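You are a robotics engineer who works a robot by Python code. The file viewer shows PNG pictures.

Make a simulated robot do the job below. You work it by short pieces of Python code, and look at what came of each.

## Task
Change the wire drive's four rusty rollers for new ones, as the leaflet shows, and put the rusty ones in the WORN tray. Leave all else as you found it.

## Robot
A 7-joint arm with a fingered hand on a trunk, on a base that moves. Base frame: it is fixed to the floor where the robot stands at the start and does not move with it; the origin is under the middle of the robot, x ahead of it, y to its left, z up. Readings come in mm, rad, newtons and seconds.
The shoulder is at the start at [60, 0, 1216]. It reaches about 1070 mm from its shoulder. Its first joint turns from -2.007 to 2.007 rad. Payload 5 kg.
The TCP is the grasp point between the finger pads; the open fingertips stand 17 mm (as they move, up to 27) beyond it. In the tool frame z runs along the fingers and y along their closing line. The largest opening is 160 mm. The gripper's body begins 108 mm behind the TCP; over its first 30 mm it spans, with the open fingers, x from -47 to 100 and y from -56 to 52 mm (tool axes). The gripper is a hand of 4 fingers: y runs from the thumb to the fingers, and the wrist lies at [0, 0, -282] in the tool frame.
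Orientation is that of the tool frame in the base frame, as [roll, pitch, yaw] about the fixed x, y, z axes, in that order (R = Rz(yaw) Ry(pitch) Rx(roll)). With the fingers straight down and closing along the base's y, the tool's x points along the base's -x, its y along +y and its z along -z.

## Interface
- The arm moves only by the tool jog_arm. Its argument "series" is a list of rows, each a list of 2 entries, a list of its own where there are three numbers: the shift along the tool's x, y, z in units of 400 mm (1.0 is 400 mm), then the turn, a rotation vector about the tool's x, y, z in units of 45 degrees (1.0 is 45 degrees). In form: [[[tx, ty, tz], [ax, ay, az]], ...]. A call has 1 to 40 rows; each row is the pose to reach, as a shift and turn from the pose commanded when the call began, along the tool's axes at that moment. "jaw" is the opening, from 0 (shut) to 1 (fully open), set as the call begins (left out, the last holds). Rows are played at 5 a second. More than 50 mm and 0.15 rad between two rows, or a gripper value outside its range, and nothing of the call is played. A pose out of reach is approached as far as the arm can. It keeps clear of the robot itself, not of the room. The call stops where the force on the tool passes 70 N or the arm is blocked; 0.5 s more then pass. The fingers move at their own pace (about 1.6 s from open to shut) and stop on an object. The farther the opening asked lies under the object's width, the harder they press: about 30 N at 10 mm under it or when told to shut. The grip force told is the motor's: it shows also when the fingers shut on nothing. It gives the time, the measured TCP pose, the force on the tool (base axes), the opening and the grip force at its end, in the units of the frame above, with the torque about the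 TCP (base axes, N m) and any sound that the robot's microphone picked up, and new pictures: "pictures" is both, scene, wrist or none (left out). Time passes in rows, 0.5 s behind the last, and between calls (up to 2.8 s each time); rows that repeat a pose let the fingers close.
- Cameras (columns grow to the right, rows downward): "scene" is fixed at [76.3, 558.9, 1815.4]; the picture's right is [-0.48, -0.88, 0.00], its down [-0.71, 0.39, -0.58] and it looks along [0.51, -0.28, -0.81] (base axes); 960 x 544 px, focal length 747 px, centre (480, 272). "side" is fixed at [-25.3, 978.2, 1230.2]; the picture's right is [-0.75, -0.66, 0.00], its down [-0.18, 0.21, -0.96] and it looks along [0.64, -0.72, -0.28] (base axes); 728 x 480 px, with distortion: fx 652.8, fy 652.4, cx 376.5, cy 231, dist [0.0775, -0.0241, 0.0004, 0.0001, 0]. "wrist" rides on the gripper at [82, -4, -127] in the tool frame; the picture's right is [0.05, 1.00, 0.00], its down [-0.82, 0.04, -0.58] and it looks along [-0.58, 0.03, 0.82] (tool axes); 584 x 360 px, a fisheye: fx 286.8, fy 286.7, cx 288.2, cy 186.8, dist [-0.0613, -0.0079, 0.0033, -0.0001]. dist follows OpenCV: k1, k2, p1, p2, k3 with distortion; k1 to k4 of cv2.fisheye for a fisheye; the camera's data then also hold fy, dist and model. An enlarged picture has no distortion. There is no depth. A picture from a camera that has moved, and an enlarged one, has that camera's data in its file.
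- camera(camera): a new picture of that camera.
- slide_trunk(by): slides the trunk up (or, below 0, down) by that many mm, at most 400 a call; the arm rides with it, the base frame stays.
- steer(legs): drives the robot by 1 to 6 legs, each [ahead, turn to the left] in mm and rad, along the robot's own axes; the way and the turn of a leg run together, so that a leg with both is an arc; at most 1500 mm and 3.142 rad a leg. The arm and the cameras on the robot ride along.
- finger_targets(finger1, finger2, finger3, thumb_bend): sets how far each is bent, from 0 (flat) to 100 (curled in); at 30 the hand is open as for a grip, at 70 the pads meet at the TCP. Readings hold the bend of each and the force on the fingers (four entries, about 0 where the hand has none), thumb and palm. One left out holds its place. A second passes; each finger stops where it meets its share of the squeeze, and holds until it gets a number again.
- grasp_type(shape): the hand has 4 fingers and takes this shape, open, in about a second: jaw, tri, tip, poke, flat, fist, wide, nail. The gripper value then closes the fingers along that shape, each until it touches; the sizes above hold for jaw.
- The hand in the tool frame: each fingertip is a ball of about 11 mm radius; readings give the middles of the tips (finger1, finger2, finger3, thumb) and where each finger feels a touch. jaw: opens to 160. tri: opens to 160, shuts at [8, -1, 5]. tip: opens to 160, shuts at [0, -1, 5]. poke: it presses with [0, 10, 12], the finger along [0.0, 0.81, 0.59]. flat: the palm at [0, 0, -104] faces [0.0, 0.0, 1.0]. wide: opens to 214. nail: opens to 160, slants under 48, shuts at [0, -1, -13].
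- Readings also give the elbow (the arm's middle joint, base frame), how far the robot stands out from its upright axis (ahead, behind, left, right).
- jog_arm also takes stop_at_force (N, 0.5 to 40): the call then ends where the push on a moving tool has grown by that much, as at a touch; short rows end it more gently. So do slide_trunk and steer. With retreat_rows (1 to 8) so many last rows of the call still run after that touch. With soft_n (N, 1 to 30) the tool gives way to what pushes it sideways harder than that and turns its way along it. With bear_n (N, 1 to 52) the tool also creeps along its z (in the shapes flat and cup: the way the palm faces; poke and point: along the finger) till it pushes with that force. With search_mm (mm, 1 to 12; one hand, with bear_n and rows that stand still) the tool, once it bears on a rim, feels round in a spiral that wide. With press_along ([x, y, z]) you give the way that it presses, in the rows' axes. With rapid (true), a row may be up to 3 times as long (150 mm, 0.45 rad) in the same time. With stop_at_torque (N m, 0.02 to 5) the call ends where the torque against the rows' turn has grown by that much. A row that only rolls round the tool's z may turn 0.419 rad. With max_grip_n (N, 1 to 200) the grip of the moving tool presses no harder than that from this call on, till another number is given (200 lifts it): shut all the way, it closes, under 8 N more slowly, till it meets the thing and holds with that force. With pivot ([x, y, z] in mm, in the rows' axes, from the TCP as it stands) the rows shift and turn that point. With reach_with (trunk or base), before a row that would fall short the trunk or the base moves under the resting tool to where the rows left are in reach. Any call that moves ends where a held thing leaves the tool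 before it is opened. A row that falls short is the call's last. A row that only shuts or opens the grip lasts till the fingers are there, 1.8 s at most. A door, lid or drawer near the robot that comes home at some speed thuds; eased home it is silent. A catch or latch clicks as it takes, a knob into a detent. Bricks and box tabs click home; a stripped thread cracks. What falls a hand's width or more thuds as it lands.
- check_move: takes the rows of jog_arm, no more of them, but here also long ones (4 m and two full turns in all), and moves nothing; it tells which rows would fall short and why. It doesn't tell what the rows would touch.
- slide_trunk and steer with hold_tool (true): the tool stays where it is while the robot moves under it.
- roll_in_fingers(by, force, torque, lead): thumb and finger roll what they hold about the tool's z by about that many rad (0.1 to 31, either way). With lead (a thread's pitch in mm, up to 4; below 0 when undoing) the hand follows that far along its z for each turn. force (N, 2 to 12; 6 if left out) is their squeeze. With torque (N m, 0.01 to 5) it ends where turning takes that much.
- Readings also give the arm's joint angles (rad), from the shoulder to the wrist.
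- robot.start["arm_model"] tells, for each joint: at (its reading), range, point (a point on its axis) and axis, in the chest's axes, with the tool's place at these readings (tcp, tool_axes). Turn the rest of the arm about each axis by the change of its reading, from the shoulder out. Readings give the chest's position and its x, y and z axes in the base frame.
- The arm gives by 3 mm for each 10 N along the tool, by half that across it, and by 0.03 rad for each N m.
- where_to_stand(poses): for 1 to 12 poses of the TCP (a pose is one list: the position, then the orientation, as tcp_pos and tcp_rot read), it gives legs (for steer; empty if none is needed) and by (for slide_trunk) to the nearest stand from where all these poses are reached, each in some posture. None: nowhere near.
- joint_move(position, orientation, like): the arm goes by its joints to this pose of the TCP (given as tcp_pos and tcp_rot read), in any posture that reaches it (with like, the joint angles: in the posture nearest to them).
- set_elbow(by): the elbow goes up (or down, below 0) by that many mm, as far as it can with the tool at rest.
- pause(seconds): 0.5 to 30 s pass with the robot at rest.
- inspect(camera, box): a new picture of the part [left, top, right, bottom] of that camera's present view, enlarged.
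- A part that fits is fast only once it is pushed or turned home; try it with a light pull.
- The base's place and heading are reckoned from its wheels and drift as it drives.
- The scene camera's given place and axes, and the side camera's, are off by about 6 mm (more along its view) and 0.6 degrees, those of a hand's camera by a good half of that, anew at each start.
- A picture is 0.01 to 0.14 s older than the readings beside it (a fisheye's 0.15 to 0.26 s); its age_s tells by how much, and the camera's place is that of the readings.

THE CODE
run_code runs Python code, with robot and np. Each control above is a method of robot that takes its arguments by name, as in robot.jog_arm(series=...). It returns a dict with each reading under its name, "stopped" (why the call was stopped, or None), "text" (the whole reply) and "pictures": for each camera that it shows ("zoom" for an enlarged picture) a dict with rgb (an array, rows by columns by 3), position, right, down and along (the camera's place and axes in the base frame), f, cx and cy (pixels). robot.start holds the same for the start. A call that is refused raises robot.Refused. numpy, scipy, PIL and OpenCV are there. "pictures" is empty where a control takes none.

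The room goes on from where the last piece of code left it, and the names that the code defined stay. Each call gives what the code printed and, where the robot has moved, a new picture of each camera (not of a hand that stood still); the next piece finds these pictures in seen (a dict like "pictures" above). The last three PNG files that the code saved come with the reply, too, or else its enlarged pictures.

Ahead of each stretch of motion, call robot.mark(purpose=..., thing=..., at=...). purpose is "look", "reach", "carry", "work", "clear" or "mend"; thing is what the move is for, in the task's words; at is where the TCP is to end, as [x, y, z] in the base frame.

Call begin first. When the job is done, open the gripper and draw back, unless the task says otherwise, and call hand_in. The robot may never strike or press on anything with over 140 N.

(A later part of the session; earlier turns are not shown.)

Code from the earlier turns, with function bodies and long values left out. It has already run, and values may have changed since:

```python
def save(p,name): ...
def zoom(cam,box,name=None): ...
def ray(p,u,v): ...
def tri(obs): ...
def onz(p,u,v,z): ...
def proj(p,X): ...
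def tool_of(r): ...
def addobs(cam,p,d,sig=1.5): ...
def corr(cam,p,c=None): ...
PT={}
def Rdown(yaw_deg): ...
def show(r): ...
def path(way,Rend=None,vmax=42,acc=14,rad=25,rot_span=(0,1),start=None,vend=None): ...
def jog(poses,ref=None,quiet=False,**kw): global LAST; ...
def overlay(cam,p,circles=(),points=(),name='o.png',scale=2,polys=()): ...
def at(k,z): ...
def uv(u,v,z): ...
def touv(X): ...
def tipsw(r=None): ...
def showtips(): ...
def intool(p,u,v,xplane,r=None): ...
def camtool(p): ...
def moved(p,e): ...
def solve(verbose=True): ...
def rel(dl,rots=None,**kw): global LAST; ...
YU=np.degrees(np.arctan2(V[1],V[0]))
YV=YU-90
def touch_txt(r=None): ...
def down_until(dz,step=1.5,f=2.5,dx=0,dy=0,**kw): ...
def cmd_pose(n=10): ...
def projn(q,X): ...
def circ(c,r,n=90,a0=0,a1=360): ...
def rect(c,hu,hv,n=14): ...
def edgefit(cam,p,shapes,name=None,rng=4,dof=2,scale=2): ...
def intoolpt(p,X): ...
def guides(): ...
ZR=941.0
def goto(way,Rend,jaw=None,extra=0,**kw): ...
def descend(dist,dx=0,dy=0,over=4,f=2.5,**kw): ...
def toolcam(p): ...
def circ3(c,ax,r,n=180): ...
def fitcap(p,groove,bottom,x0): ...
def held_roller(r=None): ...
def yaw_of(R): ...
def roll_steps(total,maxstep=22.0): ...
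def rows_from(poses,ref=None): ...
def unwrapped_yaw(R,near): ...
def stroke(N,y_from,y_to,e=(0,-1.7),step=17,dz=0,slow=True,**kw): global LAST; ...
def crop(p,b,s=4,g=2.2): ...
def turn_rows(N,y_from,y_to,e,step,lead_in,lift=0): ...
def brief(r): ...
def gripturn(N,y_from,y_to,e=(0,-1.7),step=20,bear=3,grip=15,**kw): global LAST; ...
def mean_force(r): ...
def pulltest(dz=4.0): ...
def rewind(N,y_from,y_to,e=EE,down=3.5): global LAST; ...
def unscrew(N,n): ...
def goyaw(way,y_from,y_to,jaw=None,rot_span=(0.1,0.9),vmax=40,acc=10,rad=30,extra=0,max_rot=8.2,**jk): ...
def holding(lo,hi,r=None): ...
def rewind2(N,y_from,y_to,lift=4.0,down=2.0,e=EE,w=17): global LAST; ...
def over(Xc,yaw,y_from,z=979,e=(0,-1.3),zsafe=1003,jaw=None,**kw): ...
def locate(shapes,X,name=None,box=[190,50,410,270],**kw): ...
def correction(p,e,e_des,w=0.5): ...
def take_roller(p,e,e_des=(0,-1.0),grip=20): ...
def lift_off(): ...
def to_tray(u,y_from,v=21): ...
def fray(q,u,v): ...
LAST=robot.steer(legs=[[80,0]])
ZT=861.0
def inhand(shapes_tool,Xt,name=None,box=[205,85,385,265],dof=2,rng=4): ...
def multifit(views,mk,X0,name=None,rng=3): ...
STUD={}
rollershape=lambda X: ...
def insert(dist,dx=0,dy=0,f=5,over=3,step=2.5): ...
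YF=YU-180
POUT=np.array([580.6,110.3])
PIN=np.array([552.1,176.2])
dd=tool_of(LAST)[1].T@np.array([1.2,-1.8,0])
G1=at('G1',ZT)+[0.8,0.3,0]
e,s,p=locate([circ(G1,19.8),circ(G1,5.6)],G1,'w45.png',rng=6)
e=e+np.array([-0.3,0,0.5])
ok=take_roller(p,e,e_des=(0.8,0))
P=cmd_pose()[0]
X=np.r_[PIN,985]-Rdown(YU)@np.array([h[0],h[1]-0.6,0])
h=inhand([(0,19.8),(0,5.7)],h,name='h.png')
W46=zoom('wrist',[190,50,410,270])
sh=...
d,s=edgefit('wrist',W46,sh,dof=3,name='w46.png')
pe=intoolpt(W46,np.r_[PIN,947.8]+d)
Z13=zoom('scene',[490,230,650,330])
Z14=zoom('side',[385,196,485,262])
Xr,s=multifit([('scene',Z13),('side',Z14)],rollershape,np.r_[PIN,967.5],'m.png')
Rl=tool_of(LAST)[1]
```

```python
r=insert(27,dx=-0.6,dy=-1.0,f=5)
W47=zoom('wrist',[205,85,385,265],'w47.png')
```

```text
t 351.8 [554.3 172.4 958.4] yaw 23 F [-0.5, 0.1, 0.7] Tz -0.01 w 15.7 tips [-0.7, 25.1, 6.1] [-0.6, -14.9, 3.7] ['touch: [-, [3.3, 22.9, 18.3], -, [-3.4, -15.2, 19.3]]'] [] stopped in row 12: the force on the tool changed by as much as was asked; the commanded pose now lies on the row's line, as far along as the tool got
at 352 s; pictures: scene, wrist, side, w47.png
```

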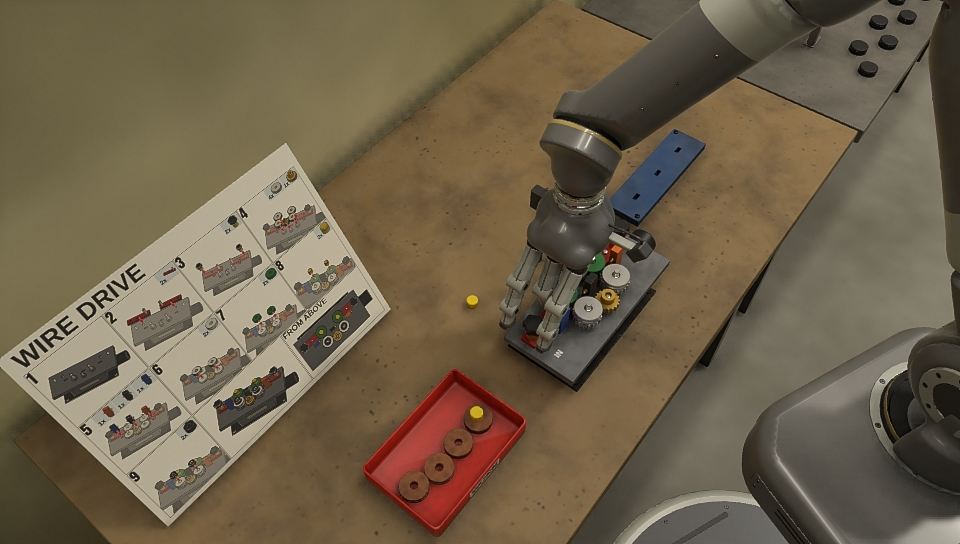

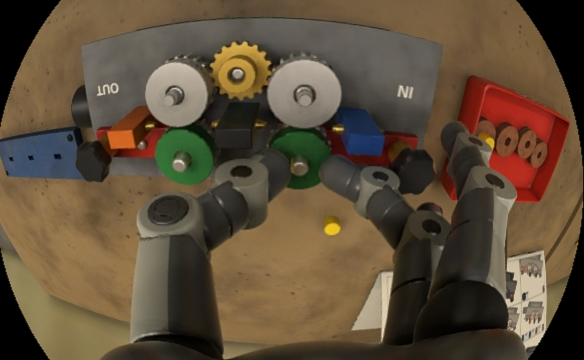

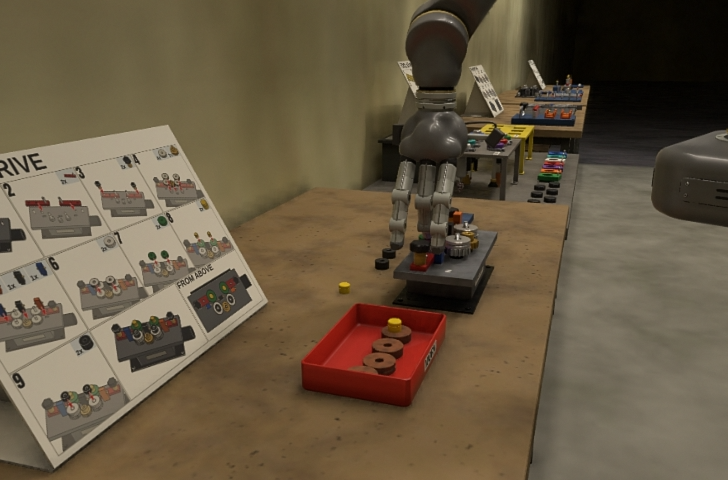

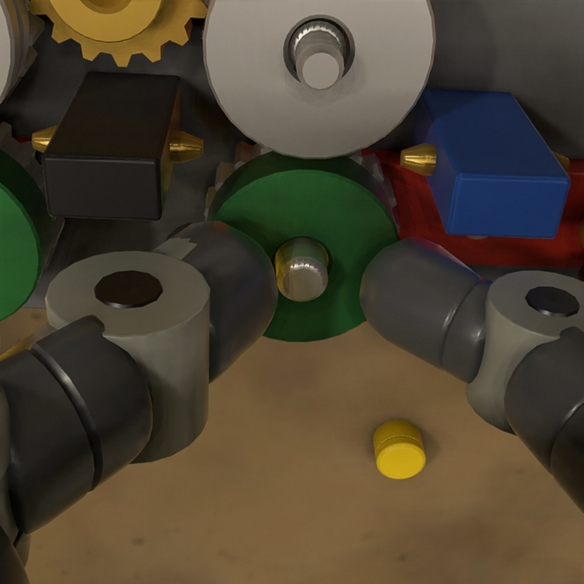

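```python
Zc=zoom('scene',[430,275,520,326]);qc=corr('scene',Zc);u0=proj(qc,uv(-88,150,861.5))
a=np.asarray(Zc['rgb']).astype(int);m=(a[...,0]>170)&(a[...,1]>140)&(a[...,2]<90);yy,xx=np.nonzero(m);X0=onz(qc,xx.mean(),yy.mean(),861.5)
d,s=edgefit('scene',Zc,[circ(X0-[0,0,0.6],8.8)]);CAP2=X0+d;print(CAP2,touv(CAP2),s)
robot.mark(purpose='clear',thing='new green roller on the IN pressure pin',at=list(np.r_[PIN,1000]))
rel([[0,1,-0.3],[0,2,-1],[0,3,-2],[0,3,-4]],jaw=28/160,quiet=True);brief(LAST)
robot.mark(purpose='reach',thing='yellow cap on the table',at=list(np.r_[CAP2[:2],870]))
P=cmd_pose()[0];X=np.r_[CAP2[:2]+[0.8,0.8],889]
goyaw([[P[0],P[1],1001],[X[0],X[1],998],X],YU,YV,rad=35,rot_span=(0.13,0.7),quiet=True);brief(LAST)
CAP2[2]=862
e,s,p=locate([circ(CAP2-[0,0,1],8.9)],CAP2,'w48.png',rng=5,box=[215,85,375,245])
```

```text
[650.  271.9 861.5] [-85.  148.1 861.5] 0.8709624923305809
  t 353.1 [552.1 175.8 962.2] yaw 23 F [-0.2, 1.2, 0.6] Tz 0.0 w 28.4 tips [-0.7, 25.1, 6.1] [0.0, -26.4, 4.6] [] [] None
rows 19
  t 357.2 [651.2 273.1 889.3] yaw -67 F [-0.2, 0.5, 0.2] Tz 0.01 w 28.2 tips [-0.7, 25.1, 6.1] [0.0, -26.4, 4.6] [] [] None
  d [1.6 1.6 0. ] score 0.89 in tool [ 1.  -0.6 26.9] world [651.7 273.5 862. ]
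at 357 s; pictures: scene, wrist, side, w48.png
```

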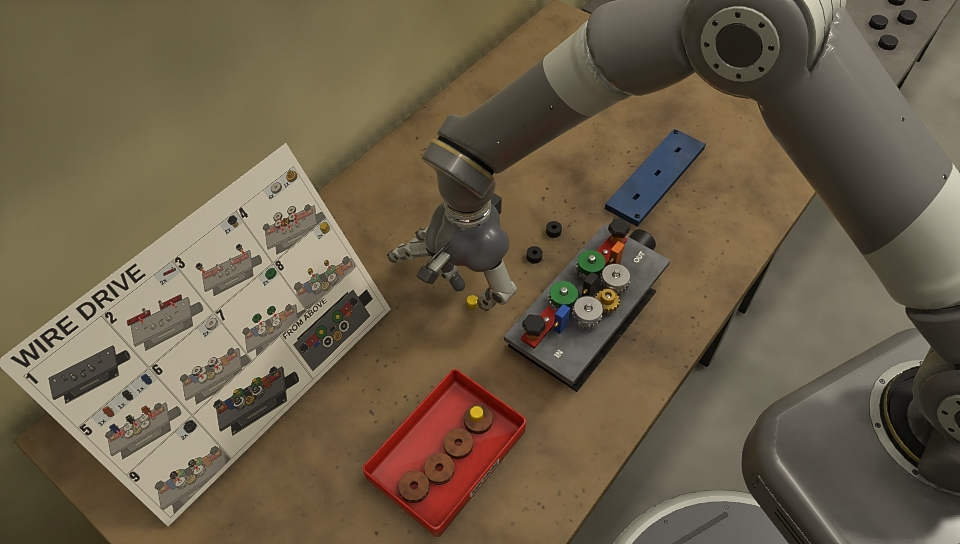

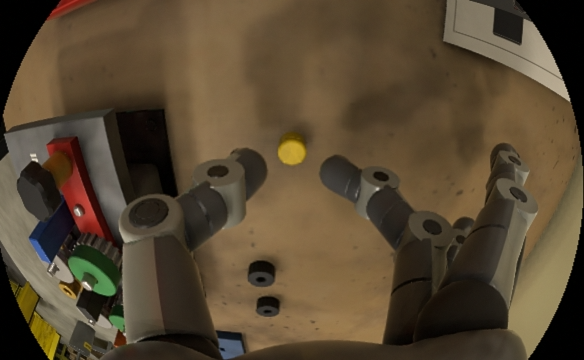

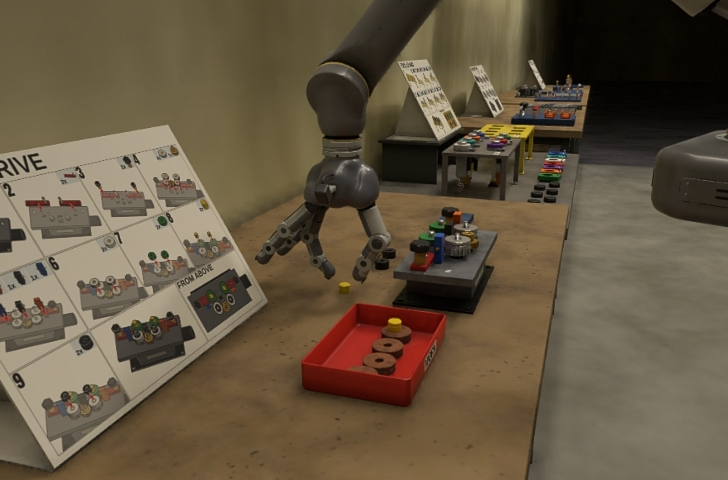

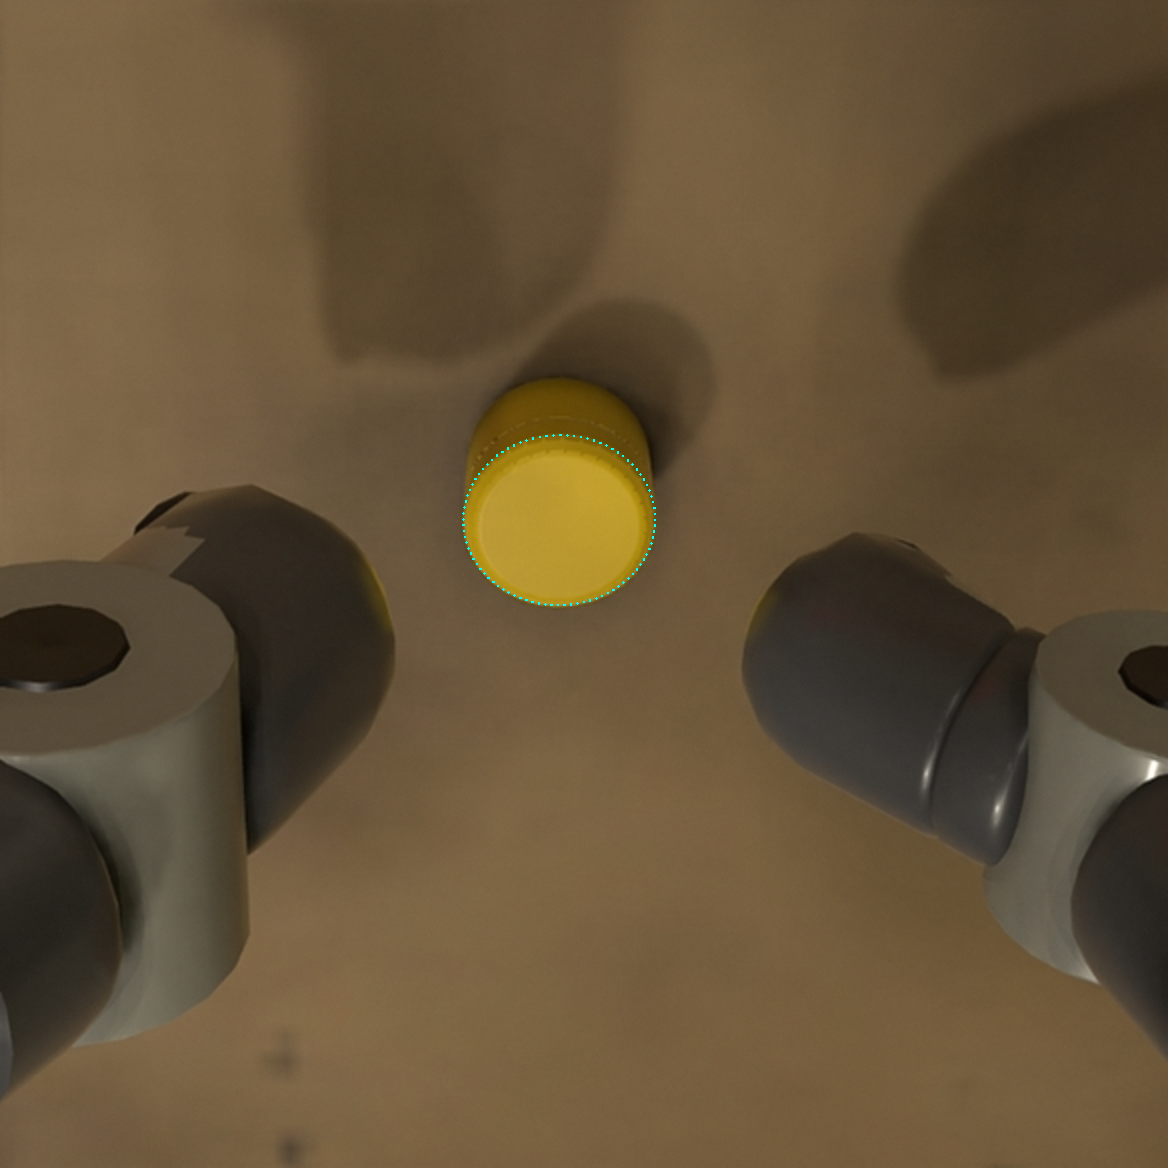

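```python
d,dz=correction(p,e,(0,0))
descend(dz+13-20.5,dx=d[0],dy=d[1],over=4,f=1.5,quiet=True);brief(LAST)
e,s,p=locate([circ(CAP2-[0,0,1],8.9)],CAP2,'w49.png',rng=5,box=[215,85,375,245])
E20=zoom('side',[305,250,385,303],'e20.png')
```

```text
meas [ 1.  -0.6 26.9] cmd [ 0.3  1.  27.3] corr [0.6 0.2]
  t 359.4 [651.1 272.8 869. ] yaw -67 F [-0.1, -0.6, 0.0] Tz 0.05 w 29.9 tips [-0.7, 25.1, 6.1] [-0.5, -26.7, 3.6] [] [] stopped in row 9: the force on the tool changed by as much as was asked; the commanded pose now lies on the row's line, as far along as the tool got
  d [2.4 0.3 0. ] score 0.88 in tool [-1.8  0.2  6.1] world [652.4 272.1 862. ]
at 359 s; pictures: scene, wrist, side, w49.png, e20.png
```

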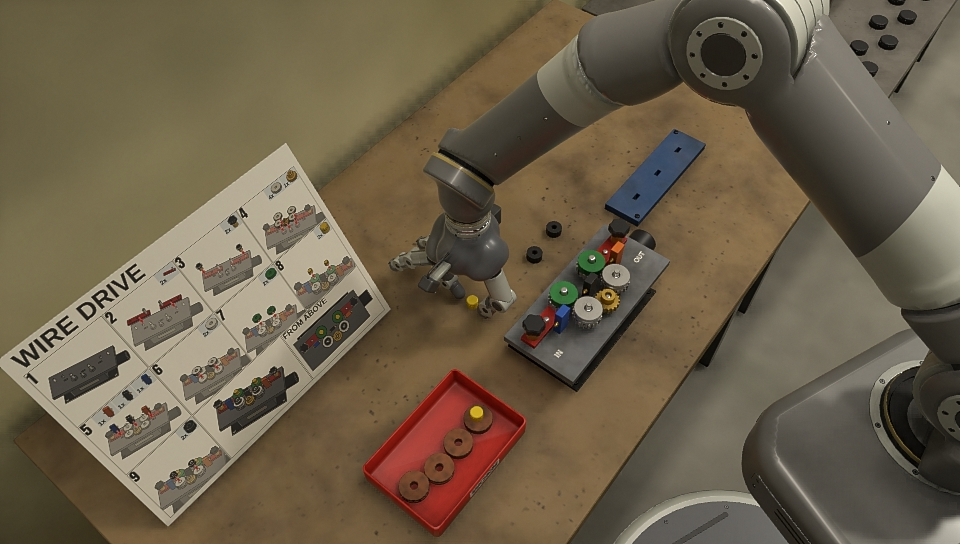

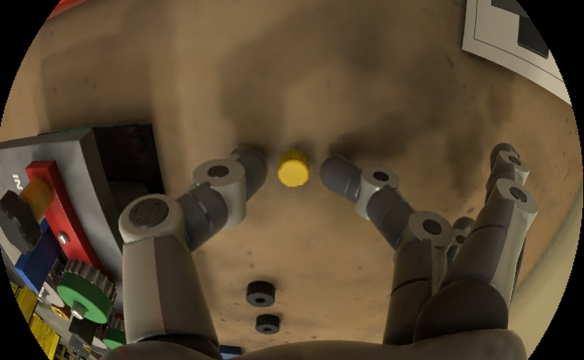

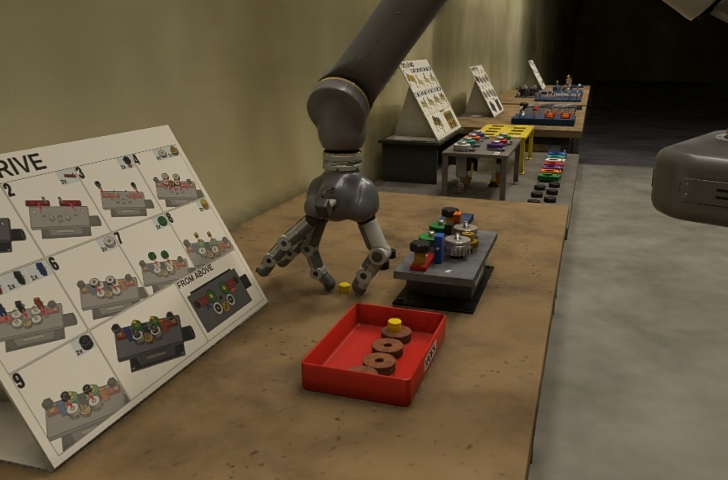

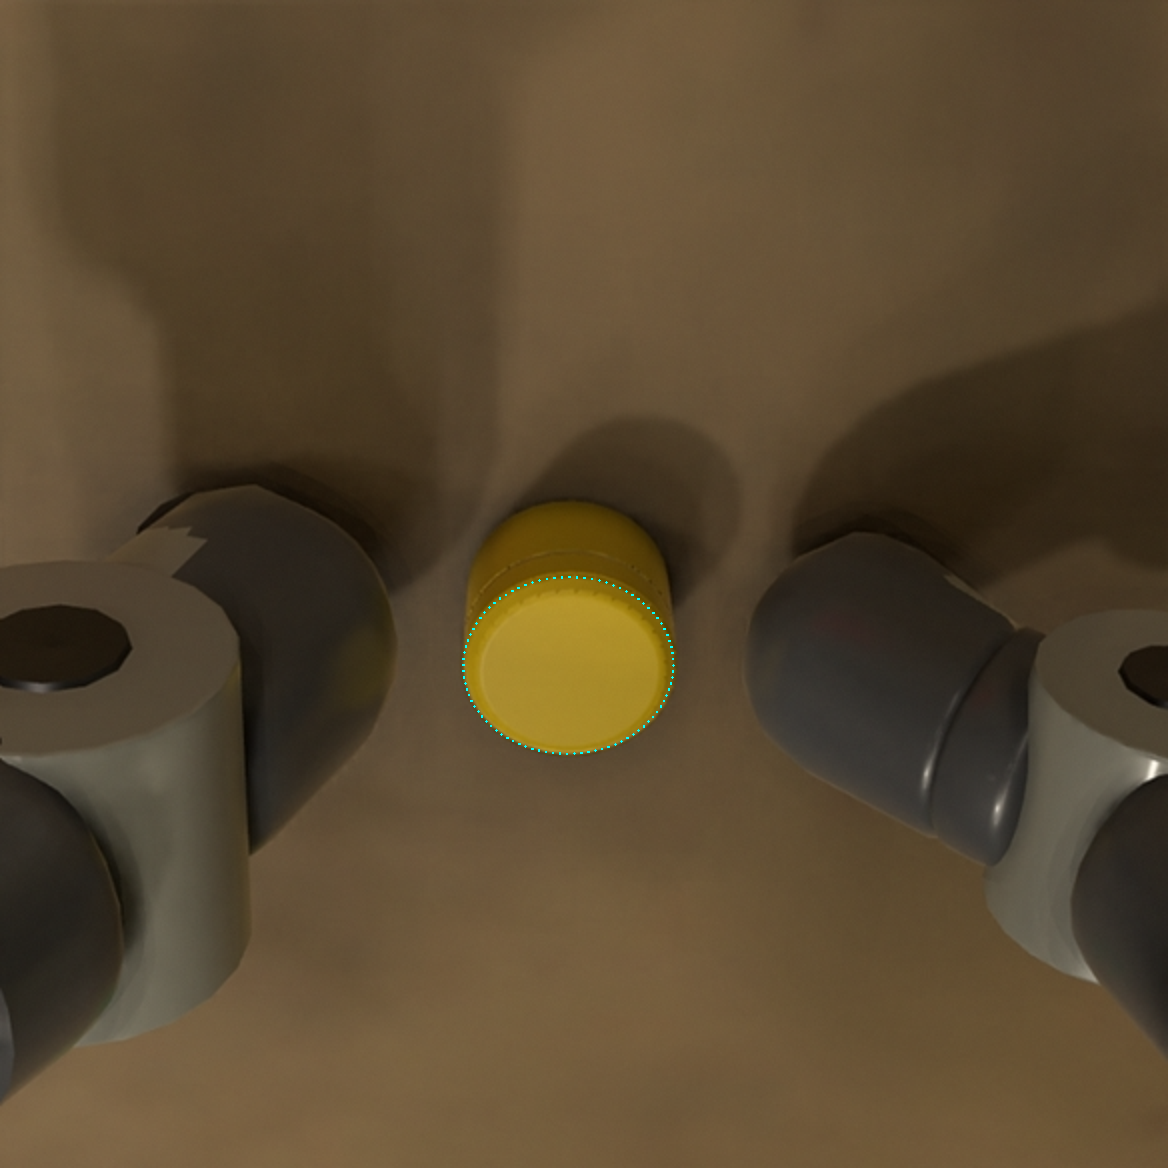

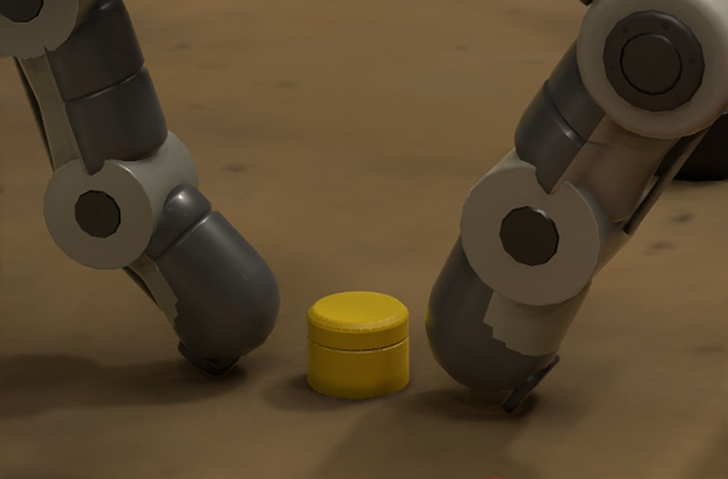

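```python
rel([[-1.2,0,-0.1],[-2.2,0,-0.2]],quiet=True);brief(LAST)
e,s,p=locate([circ(CAP2-[0,0,1],8.9)],CAP2,rng=5,box=[215,85,375,245])
r=rel([[0,0,0]]*4,jaw=0,max_grip_n=7,quiet=True);brief(r);print(r['finger forces'],r['gripper_force'])
W50=zoom('wrist',[215,85,375,245],'w50.png')
E21=zoom('side',[305,250,385,303],'e21.png')
```

```text
t 360.1 [652.7 272.3 868.5] yaw -67 F [0.8, -0.1, -0.6] Tz -0.02 w 30.4 tips [-0.7, 25.1, 6.1] [-0.5, -26.7, 3.6] [] [] None
  d [ 2.9 -1.1  0. ] score 0.89 in tool [-0.6  0.   6.8] world [653.  270.8 862. ]
  t 362.2 [652.7 272.3 868.6] yaw -67 F [0.4, -0.5, 0.8] Tz -0.03 w 14.7 tips [0.1, 15.9, 5.8] [0.1, -20.0, 3.7] ['touch: [-, [0.1, 7.2, 5.4], -, [-0.1, -9.8, 6.1]]'] [] None
[0.0, 6.1, 0.1, 0.0, 6.1, 0.0] 7.0
at 362 s; pictures: scene, wrist, side, w50.png, e21.png
```

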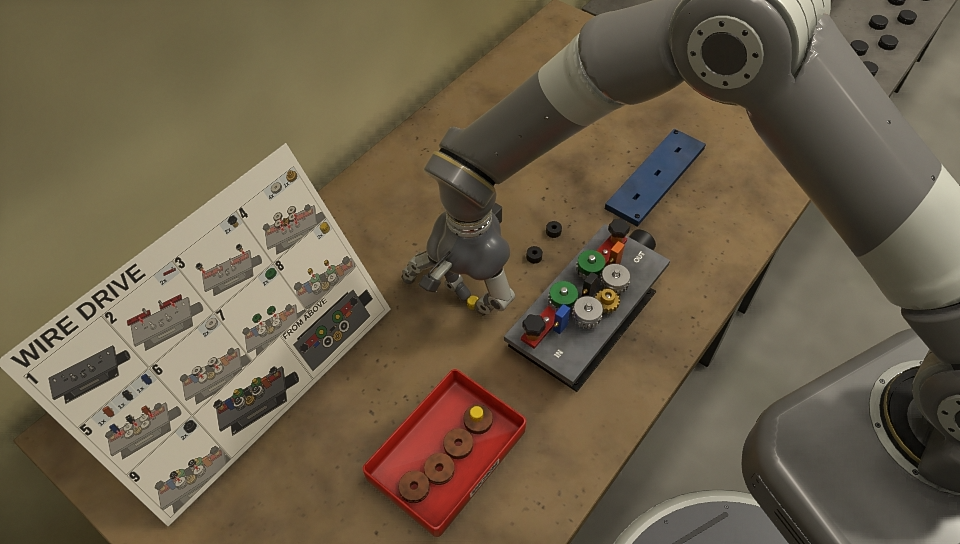

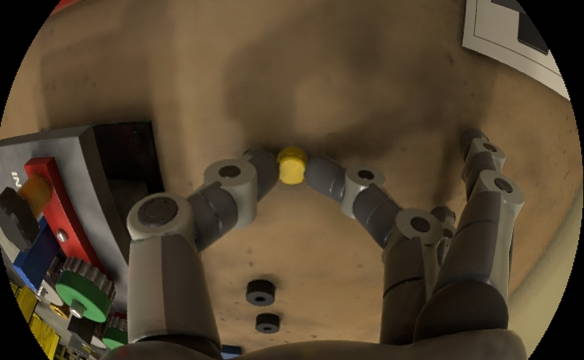

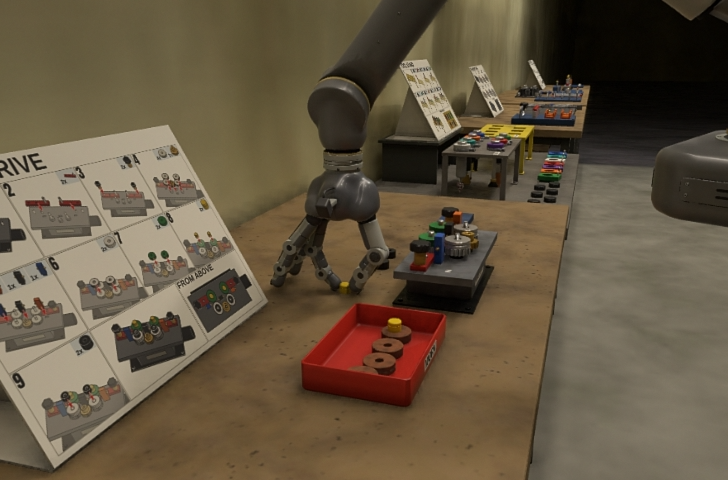

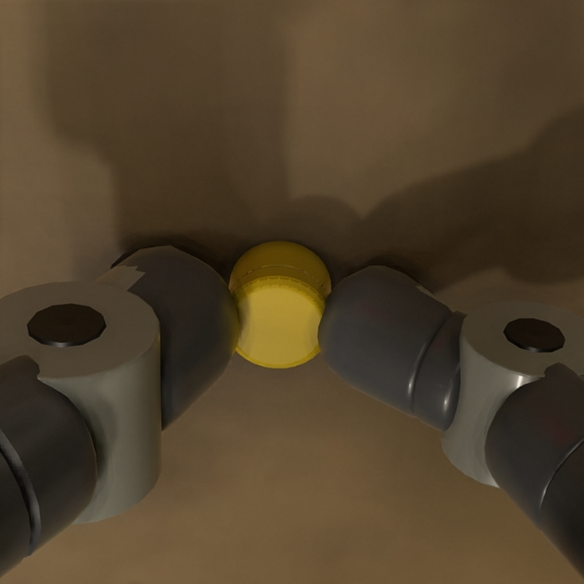

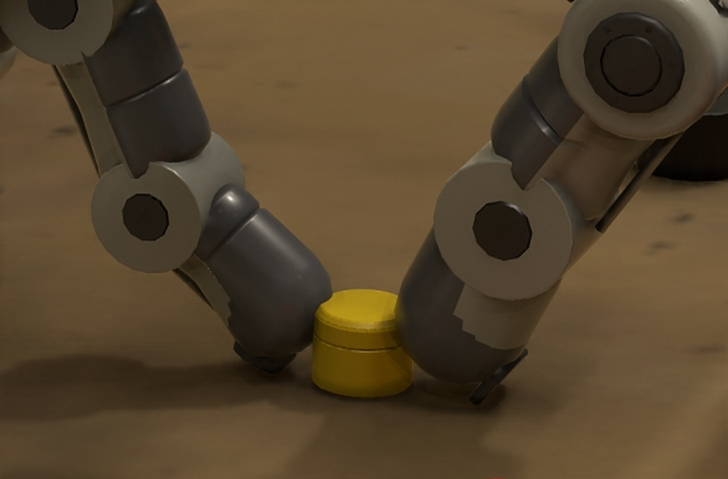

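```python
h=np.array([-0.4,-1.8,6.5])
robot.mark(purpose='carry',thing='yellow cap onto the IN pressure pin',at=list(np.r_[PIN,961]))
P=cmd_pose()[0];X=np.r_[PIN+[0.4,0.3],973]-Rdown(YV)@np.array([h[0],h[1],0])
goyaw([[P[0],P[1],992],[X[0],X[1],990],X],YV,YV,rad=30,vmax=30,acc=7,quiet=True);brief(LAST);print(LAST['finger forces'])
Z16=zoom('scene',[525,265,605,310],'z16.png');Z17=zoom('side',[400,205,470,251],'z17.png')
W51=zoom('wrist',[215,85,375,245],'w51.png')
```

```text
rows 13
  t 365.2 [553.7 177.4 973. ] yaw -67 F [-0.1, 0.2, 0.4] Tz -0.01 w 14.6 tips [0.1, 15.9, 5.8] [0.1, -20.0, 3.7] ['touch: [-, [0.4, 6.2, 6.8], -, [0.8, -9.9, 6.8]]'] [] None
[0.1, 5.9, 0.0, 0.0, 5.8, 0.1]
at 365 s; pictures: scene, wrist, side, z16.png, z17.png, w51.png
```

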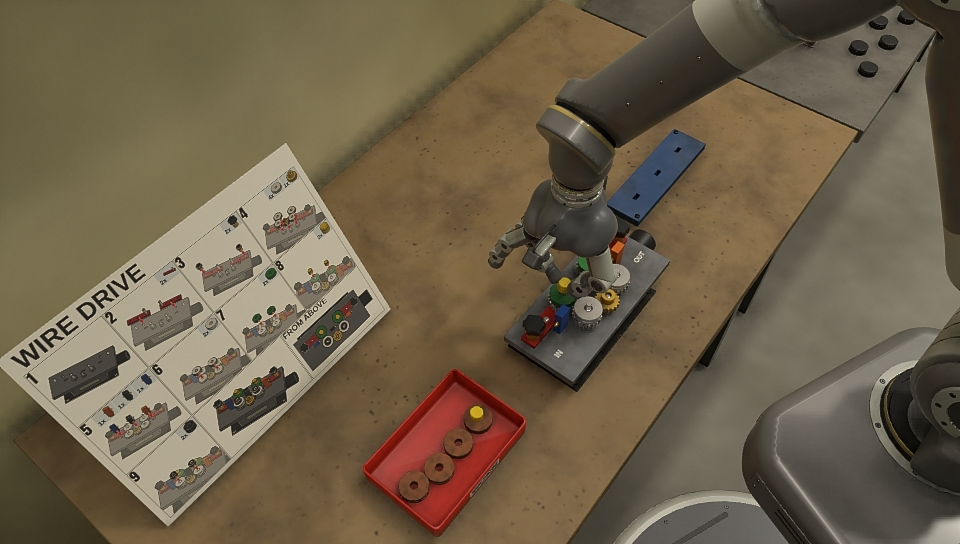

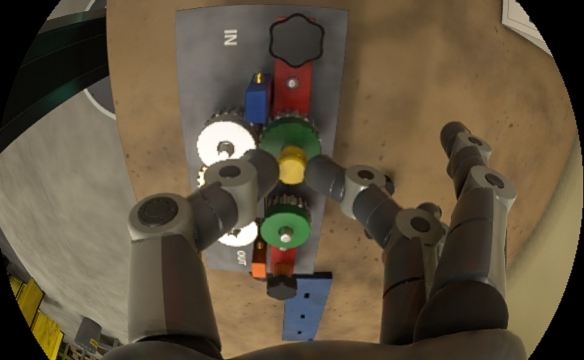

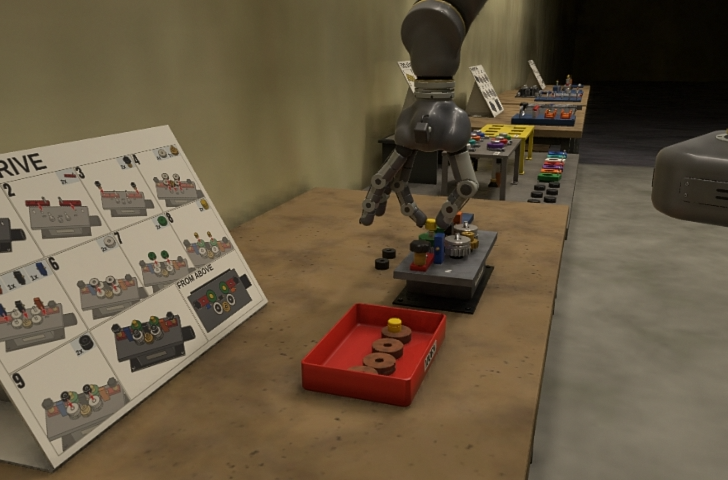

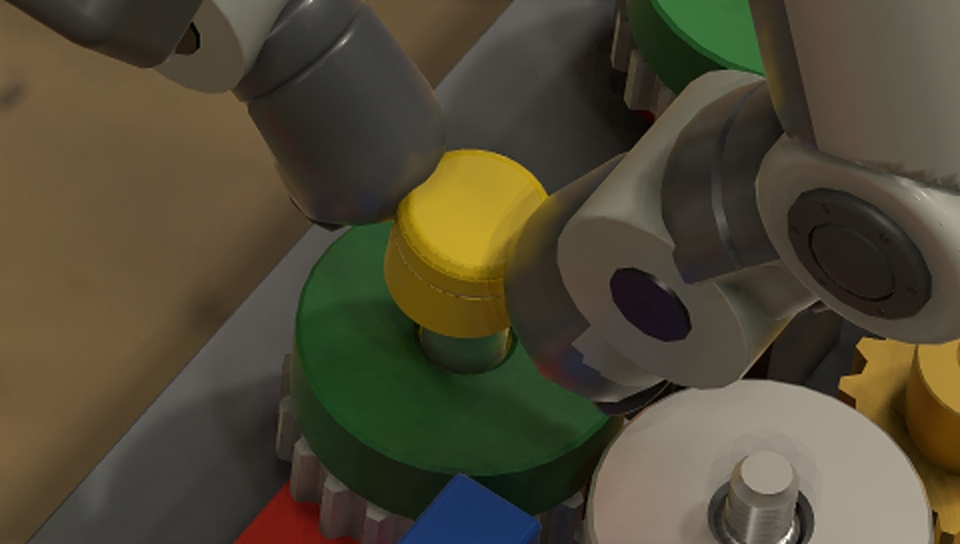

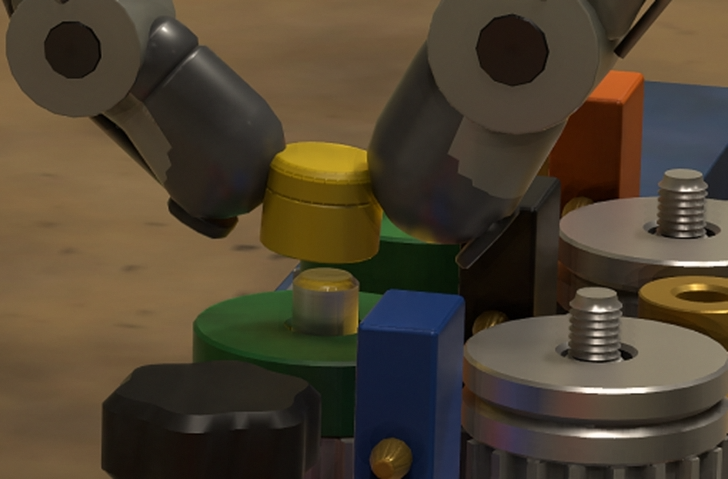

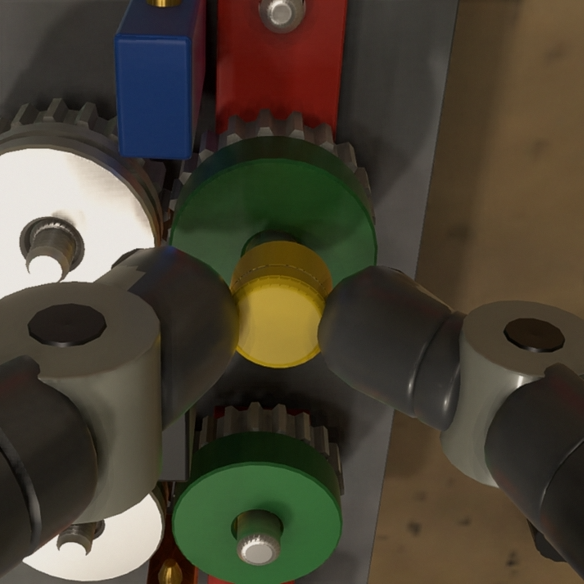

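```python
import inspect as _ins
print(cmd_pose())
print(PT)
```

```text
(array([554.2, 177.5, 973.5]), array([[-0.4,  0.9,  0. ],
       [ 0.9,  0.4, -0. ],
       [-0. ,  0. , -1. ]]), array([[ 29.8,  94.9,   4.2],
       [  0. ,  15.8,   6.1],
       [-30. ,  93.8,   4.2],
       [  0. , -20.1,   4.1]]), np.float64(0.2531624746704605), 10)
{'G1': array([661.5, 200.1, 860.1]), 'G2': array([837.3,  25.2, 860. ]), 'S1': array([839.5, 144.5, 860. ]), 'S2': array([ 839.8, -139.2,  860.1]), 'black': array([547.3, 135.5, 954.1]), 'blue': array([519.2, 199.9, 954. ]), 'brass': array([518.9, 122.8, 940.7]), 'bs1': array([666.1, -45.9, 864.7]), 'bs2': array([ 795.4, -223.6,  864.9]), 'capIN': array([551.6, 176.6, 954. ]), 'capOUT': array([580. , 110.1, 953.9]), 'cornerINb': array([544.1, 277.5, 910.6]), 'cornerINf': array([438.7, 229.7, 910.6]), 'cornerOUT': array([541.6,  -8.3, 910.6]), 'footINf': array([446.7, 211.5, 852.2]), 'nutIN': array([514.1, 160.2, 955.2]), 'nutOUT': array([542.5,  93.9, 955.2]), 'orange': array([575.1,  70.9, 954.1]), 'slot1': array([702.7, -71. , 862.7]), 'slot2': array([ 730.2, -135.3,  862.7]), 'slot3': array([ 758. , -199.6,  862.7])}
at 365 s; pictures: scene, wrist, side
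```

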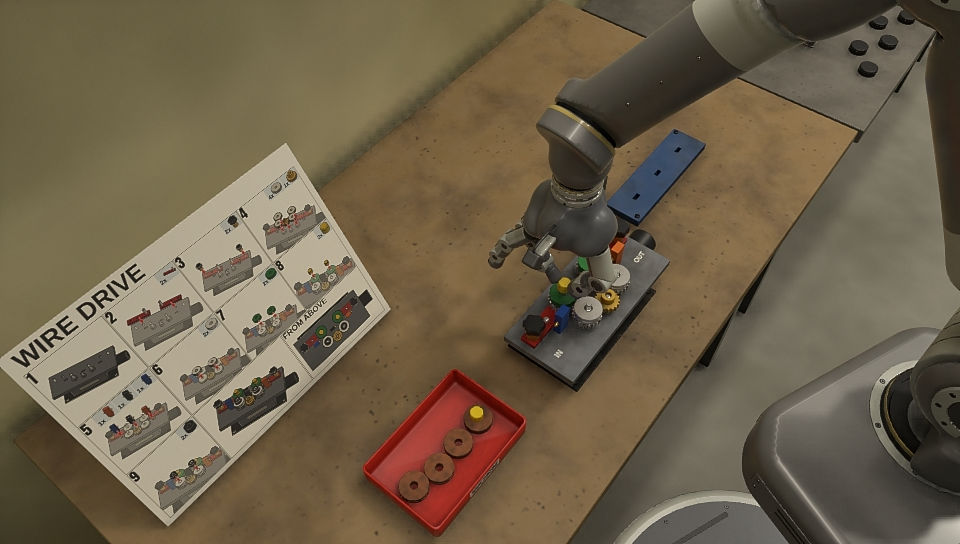

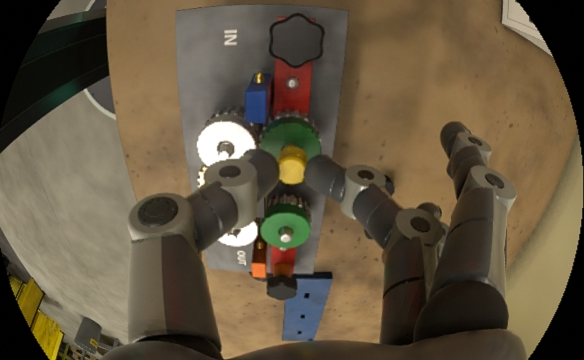

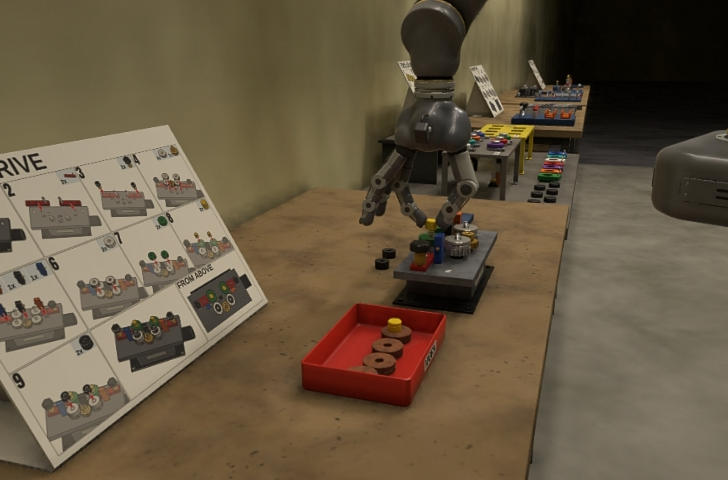

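```python
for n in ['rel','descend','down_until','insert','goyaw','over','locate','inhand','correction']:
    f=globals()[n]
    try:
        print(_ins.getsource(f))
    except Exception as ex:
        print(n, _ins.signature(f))
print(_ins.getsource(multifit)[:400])
Za=zoom('side',[400,205,470,251],'a.png');Zb=zoom('scene',[530,262,610,322],'b.png')
```

```text
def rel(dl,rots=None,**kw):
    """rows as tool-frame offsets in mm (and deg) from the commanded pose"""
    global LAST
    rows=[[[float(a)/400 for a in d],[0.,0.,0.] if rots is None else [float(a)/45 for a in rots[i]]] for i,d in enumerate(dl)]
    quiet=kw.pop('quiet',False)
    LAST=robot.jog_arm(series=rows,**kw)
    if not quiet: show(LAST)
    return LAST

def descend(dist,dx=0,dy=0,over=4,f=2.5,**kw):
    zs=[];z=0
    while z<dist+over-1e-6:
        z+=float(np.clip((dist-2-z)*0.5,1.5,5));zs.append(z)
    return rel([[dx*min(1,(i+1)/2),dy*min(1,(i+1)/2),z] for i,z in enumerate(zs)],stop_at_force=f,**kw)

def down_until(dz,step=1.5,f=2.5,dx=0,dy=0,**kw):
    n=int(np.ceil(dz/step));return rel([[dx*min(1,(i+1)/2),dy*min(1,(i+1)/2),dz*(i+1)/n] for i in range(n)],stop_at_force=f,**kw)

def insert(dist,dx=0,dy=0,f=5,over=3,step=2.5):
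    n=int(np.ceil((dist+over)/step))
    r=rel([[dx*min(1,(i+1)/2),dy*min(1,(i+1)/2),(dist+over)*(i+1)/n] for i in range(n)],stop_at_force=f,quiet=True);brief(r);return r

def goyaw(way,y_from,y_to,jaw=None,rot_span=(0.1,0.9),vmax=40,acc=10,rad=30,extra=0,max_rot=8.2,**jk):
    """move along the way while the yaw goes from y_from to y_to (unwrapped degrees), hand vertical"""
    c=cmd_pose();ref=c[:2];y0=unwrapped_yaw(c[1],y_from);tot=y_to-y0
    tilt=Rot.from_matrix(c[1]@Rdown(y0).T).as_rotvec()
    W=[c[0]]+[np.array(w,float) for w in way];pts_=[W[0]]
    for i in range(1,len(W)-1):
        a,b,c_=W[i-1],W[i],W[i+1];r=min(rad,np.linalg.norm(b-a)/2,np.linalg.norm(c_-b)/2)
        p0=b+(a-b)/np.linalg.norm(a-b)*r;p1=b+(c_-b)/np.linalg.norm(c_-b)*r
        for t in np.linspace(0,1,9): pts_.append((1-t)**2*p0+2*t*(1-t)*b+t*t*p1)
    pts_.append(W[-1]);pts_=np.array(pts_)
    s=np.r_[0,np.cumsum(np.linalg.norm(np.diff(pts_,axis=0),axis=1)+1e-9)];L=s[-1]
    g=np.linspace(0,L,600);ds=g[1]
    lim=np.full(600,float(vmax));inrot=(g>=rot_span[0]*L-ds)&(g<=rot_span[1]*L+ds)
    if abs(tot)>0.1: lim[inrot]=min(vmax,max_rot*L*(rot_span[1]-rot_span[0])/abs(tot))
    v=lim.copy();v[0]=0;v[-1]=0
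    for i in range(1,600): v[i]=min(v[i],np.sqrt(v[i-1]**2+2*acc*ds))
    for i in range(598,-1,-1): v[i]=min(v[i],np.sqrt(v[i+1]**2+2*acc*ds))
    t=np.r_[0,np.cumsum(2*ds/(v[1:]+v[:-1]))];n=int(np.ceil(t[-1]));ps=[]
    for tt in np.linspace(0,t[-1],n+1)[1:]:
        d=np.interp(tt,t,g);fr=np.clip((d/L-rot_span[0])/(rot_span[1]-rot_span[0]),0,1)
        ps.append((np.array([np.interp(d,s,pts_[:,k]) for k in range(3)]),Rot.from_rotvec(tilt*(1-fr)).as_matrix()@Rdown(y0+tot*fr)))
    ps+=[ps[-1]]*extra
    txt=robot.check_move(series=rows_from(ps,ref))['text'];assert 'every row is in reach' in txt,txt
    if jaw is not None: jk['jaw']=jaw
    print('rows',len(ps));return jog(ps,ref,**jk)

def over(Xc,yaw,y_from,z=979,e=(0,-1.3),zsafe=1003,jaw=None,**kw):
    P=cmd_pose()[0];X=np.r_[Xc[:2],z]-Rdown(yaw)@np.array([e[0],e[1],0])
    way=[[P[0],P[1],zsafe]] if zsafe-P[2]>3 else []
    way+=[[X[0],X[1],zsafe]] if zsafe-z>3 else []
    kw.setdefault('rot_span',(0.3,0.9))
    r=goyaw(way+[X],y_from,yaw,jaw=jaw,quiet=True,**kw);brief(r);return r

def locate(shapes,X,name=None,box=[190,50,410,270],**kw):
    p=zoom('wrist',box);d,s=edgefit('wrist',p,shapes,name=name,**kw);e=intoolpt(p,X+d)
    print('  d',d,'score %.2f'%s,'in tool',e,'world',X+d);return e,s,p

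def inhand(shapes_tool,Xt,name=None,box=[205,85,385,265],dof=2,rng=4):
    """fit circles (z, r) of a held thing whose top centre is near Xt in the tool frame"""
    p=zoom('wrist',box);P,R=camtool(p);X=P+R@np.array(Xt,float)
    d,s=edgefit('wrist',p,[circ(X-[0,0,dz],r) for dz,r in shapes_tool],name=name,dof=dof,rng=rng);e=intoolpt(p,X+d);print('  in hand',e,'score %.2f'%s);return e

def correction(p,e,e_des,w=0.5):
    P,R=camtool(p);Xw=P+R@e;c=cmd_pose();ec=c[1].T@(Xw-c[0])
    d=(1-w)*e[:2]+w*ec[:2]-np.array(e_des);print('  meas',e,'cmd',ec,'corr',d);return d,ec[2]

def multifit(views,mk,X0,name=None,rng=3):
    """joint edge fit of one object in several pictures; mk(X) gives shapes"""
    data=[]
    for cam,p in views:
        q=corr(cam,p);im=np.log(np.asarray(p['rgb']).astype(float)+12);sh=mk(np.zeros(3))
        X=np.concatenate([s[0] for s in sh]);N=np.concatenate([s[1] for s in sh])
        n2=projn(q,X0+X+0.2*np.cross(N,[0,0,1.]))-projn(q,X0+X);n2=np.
at 365 s; pictures: a.png, b.png
```

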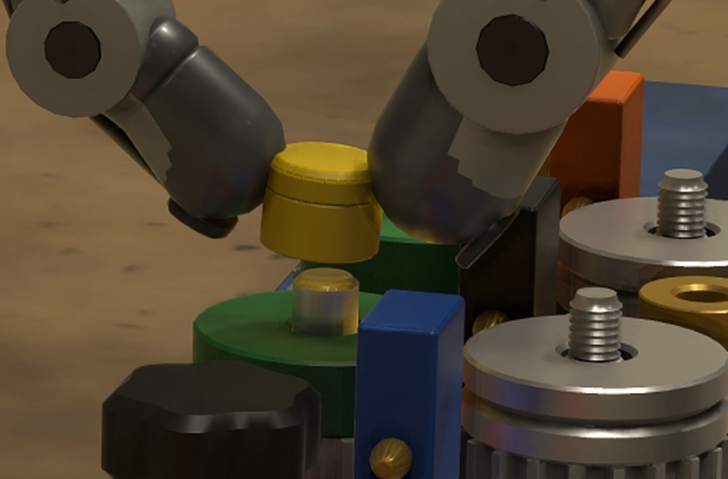

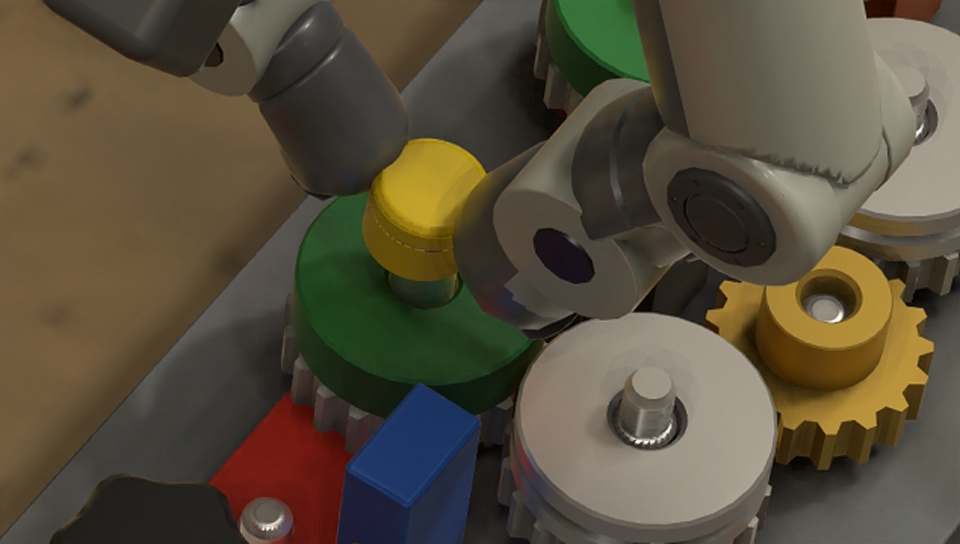

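```python
def rot_az(cam,X):
    C=np.array(robot.start['pictures'][cam]['position']) if cam in robot.start['pictures'] else np.array(seen[cam]['position'])
    return np.degrees(np.arctan2(C[1]-X[1],C[0]-X[0]))
az=rot_az('side',np.r_[PIN[:2],950]);print(az,rot_az('scene',np.r_[PIN[:2],950]))
mkcap=lambda X:[circ(X,9,60,az-80,az+70),circ(X+[0,0,12.5],8.3,60)]
x,s=multifit([('side',Za),('scene',Zb)],mkcap,np.array([553,176.5,953.5]),'a.png');print(x,s)
mkg=lambda X:[circ(X,20,120,az-170,az+10)]
g,s=multifit([('side',Za),('scene',Zb)],mkg,np.array([PIN[0],PIN[1],941]),'b.png');print(g,s)
overlay('side',Za,[(np.r_[PIN[:2],941],5),(np.r_[PIN[:2],947],5),(np.r_[PIN[:2],941],20),(x,9)],name='c.png',scale=1)
c=cmd_pose();print(c[1].T@(np.r_[PIN[:2],x[2]]-x), c[1].T@(np.r_[g[:2],x[2]]-x))
```

```text
125.75200519934752 141.18925175824654
[551.9 177.8 953.3] 0.6673385935693685
[552.1 176.2 940. ] 0.7659901065919656
[-1.6 -0.5  0. ] [-1.5 -0.5  0. ]
at 365 s; pictures: scene, wrist, side, a.png, b.png, c.png
```

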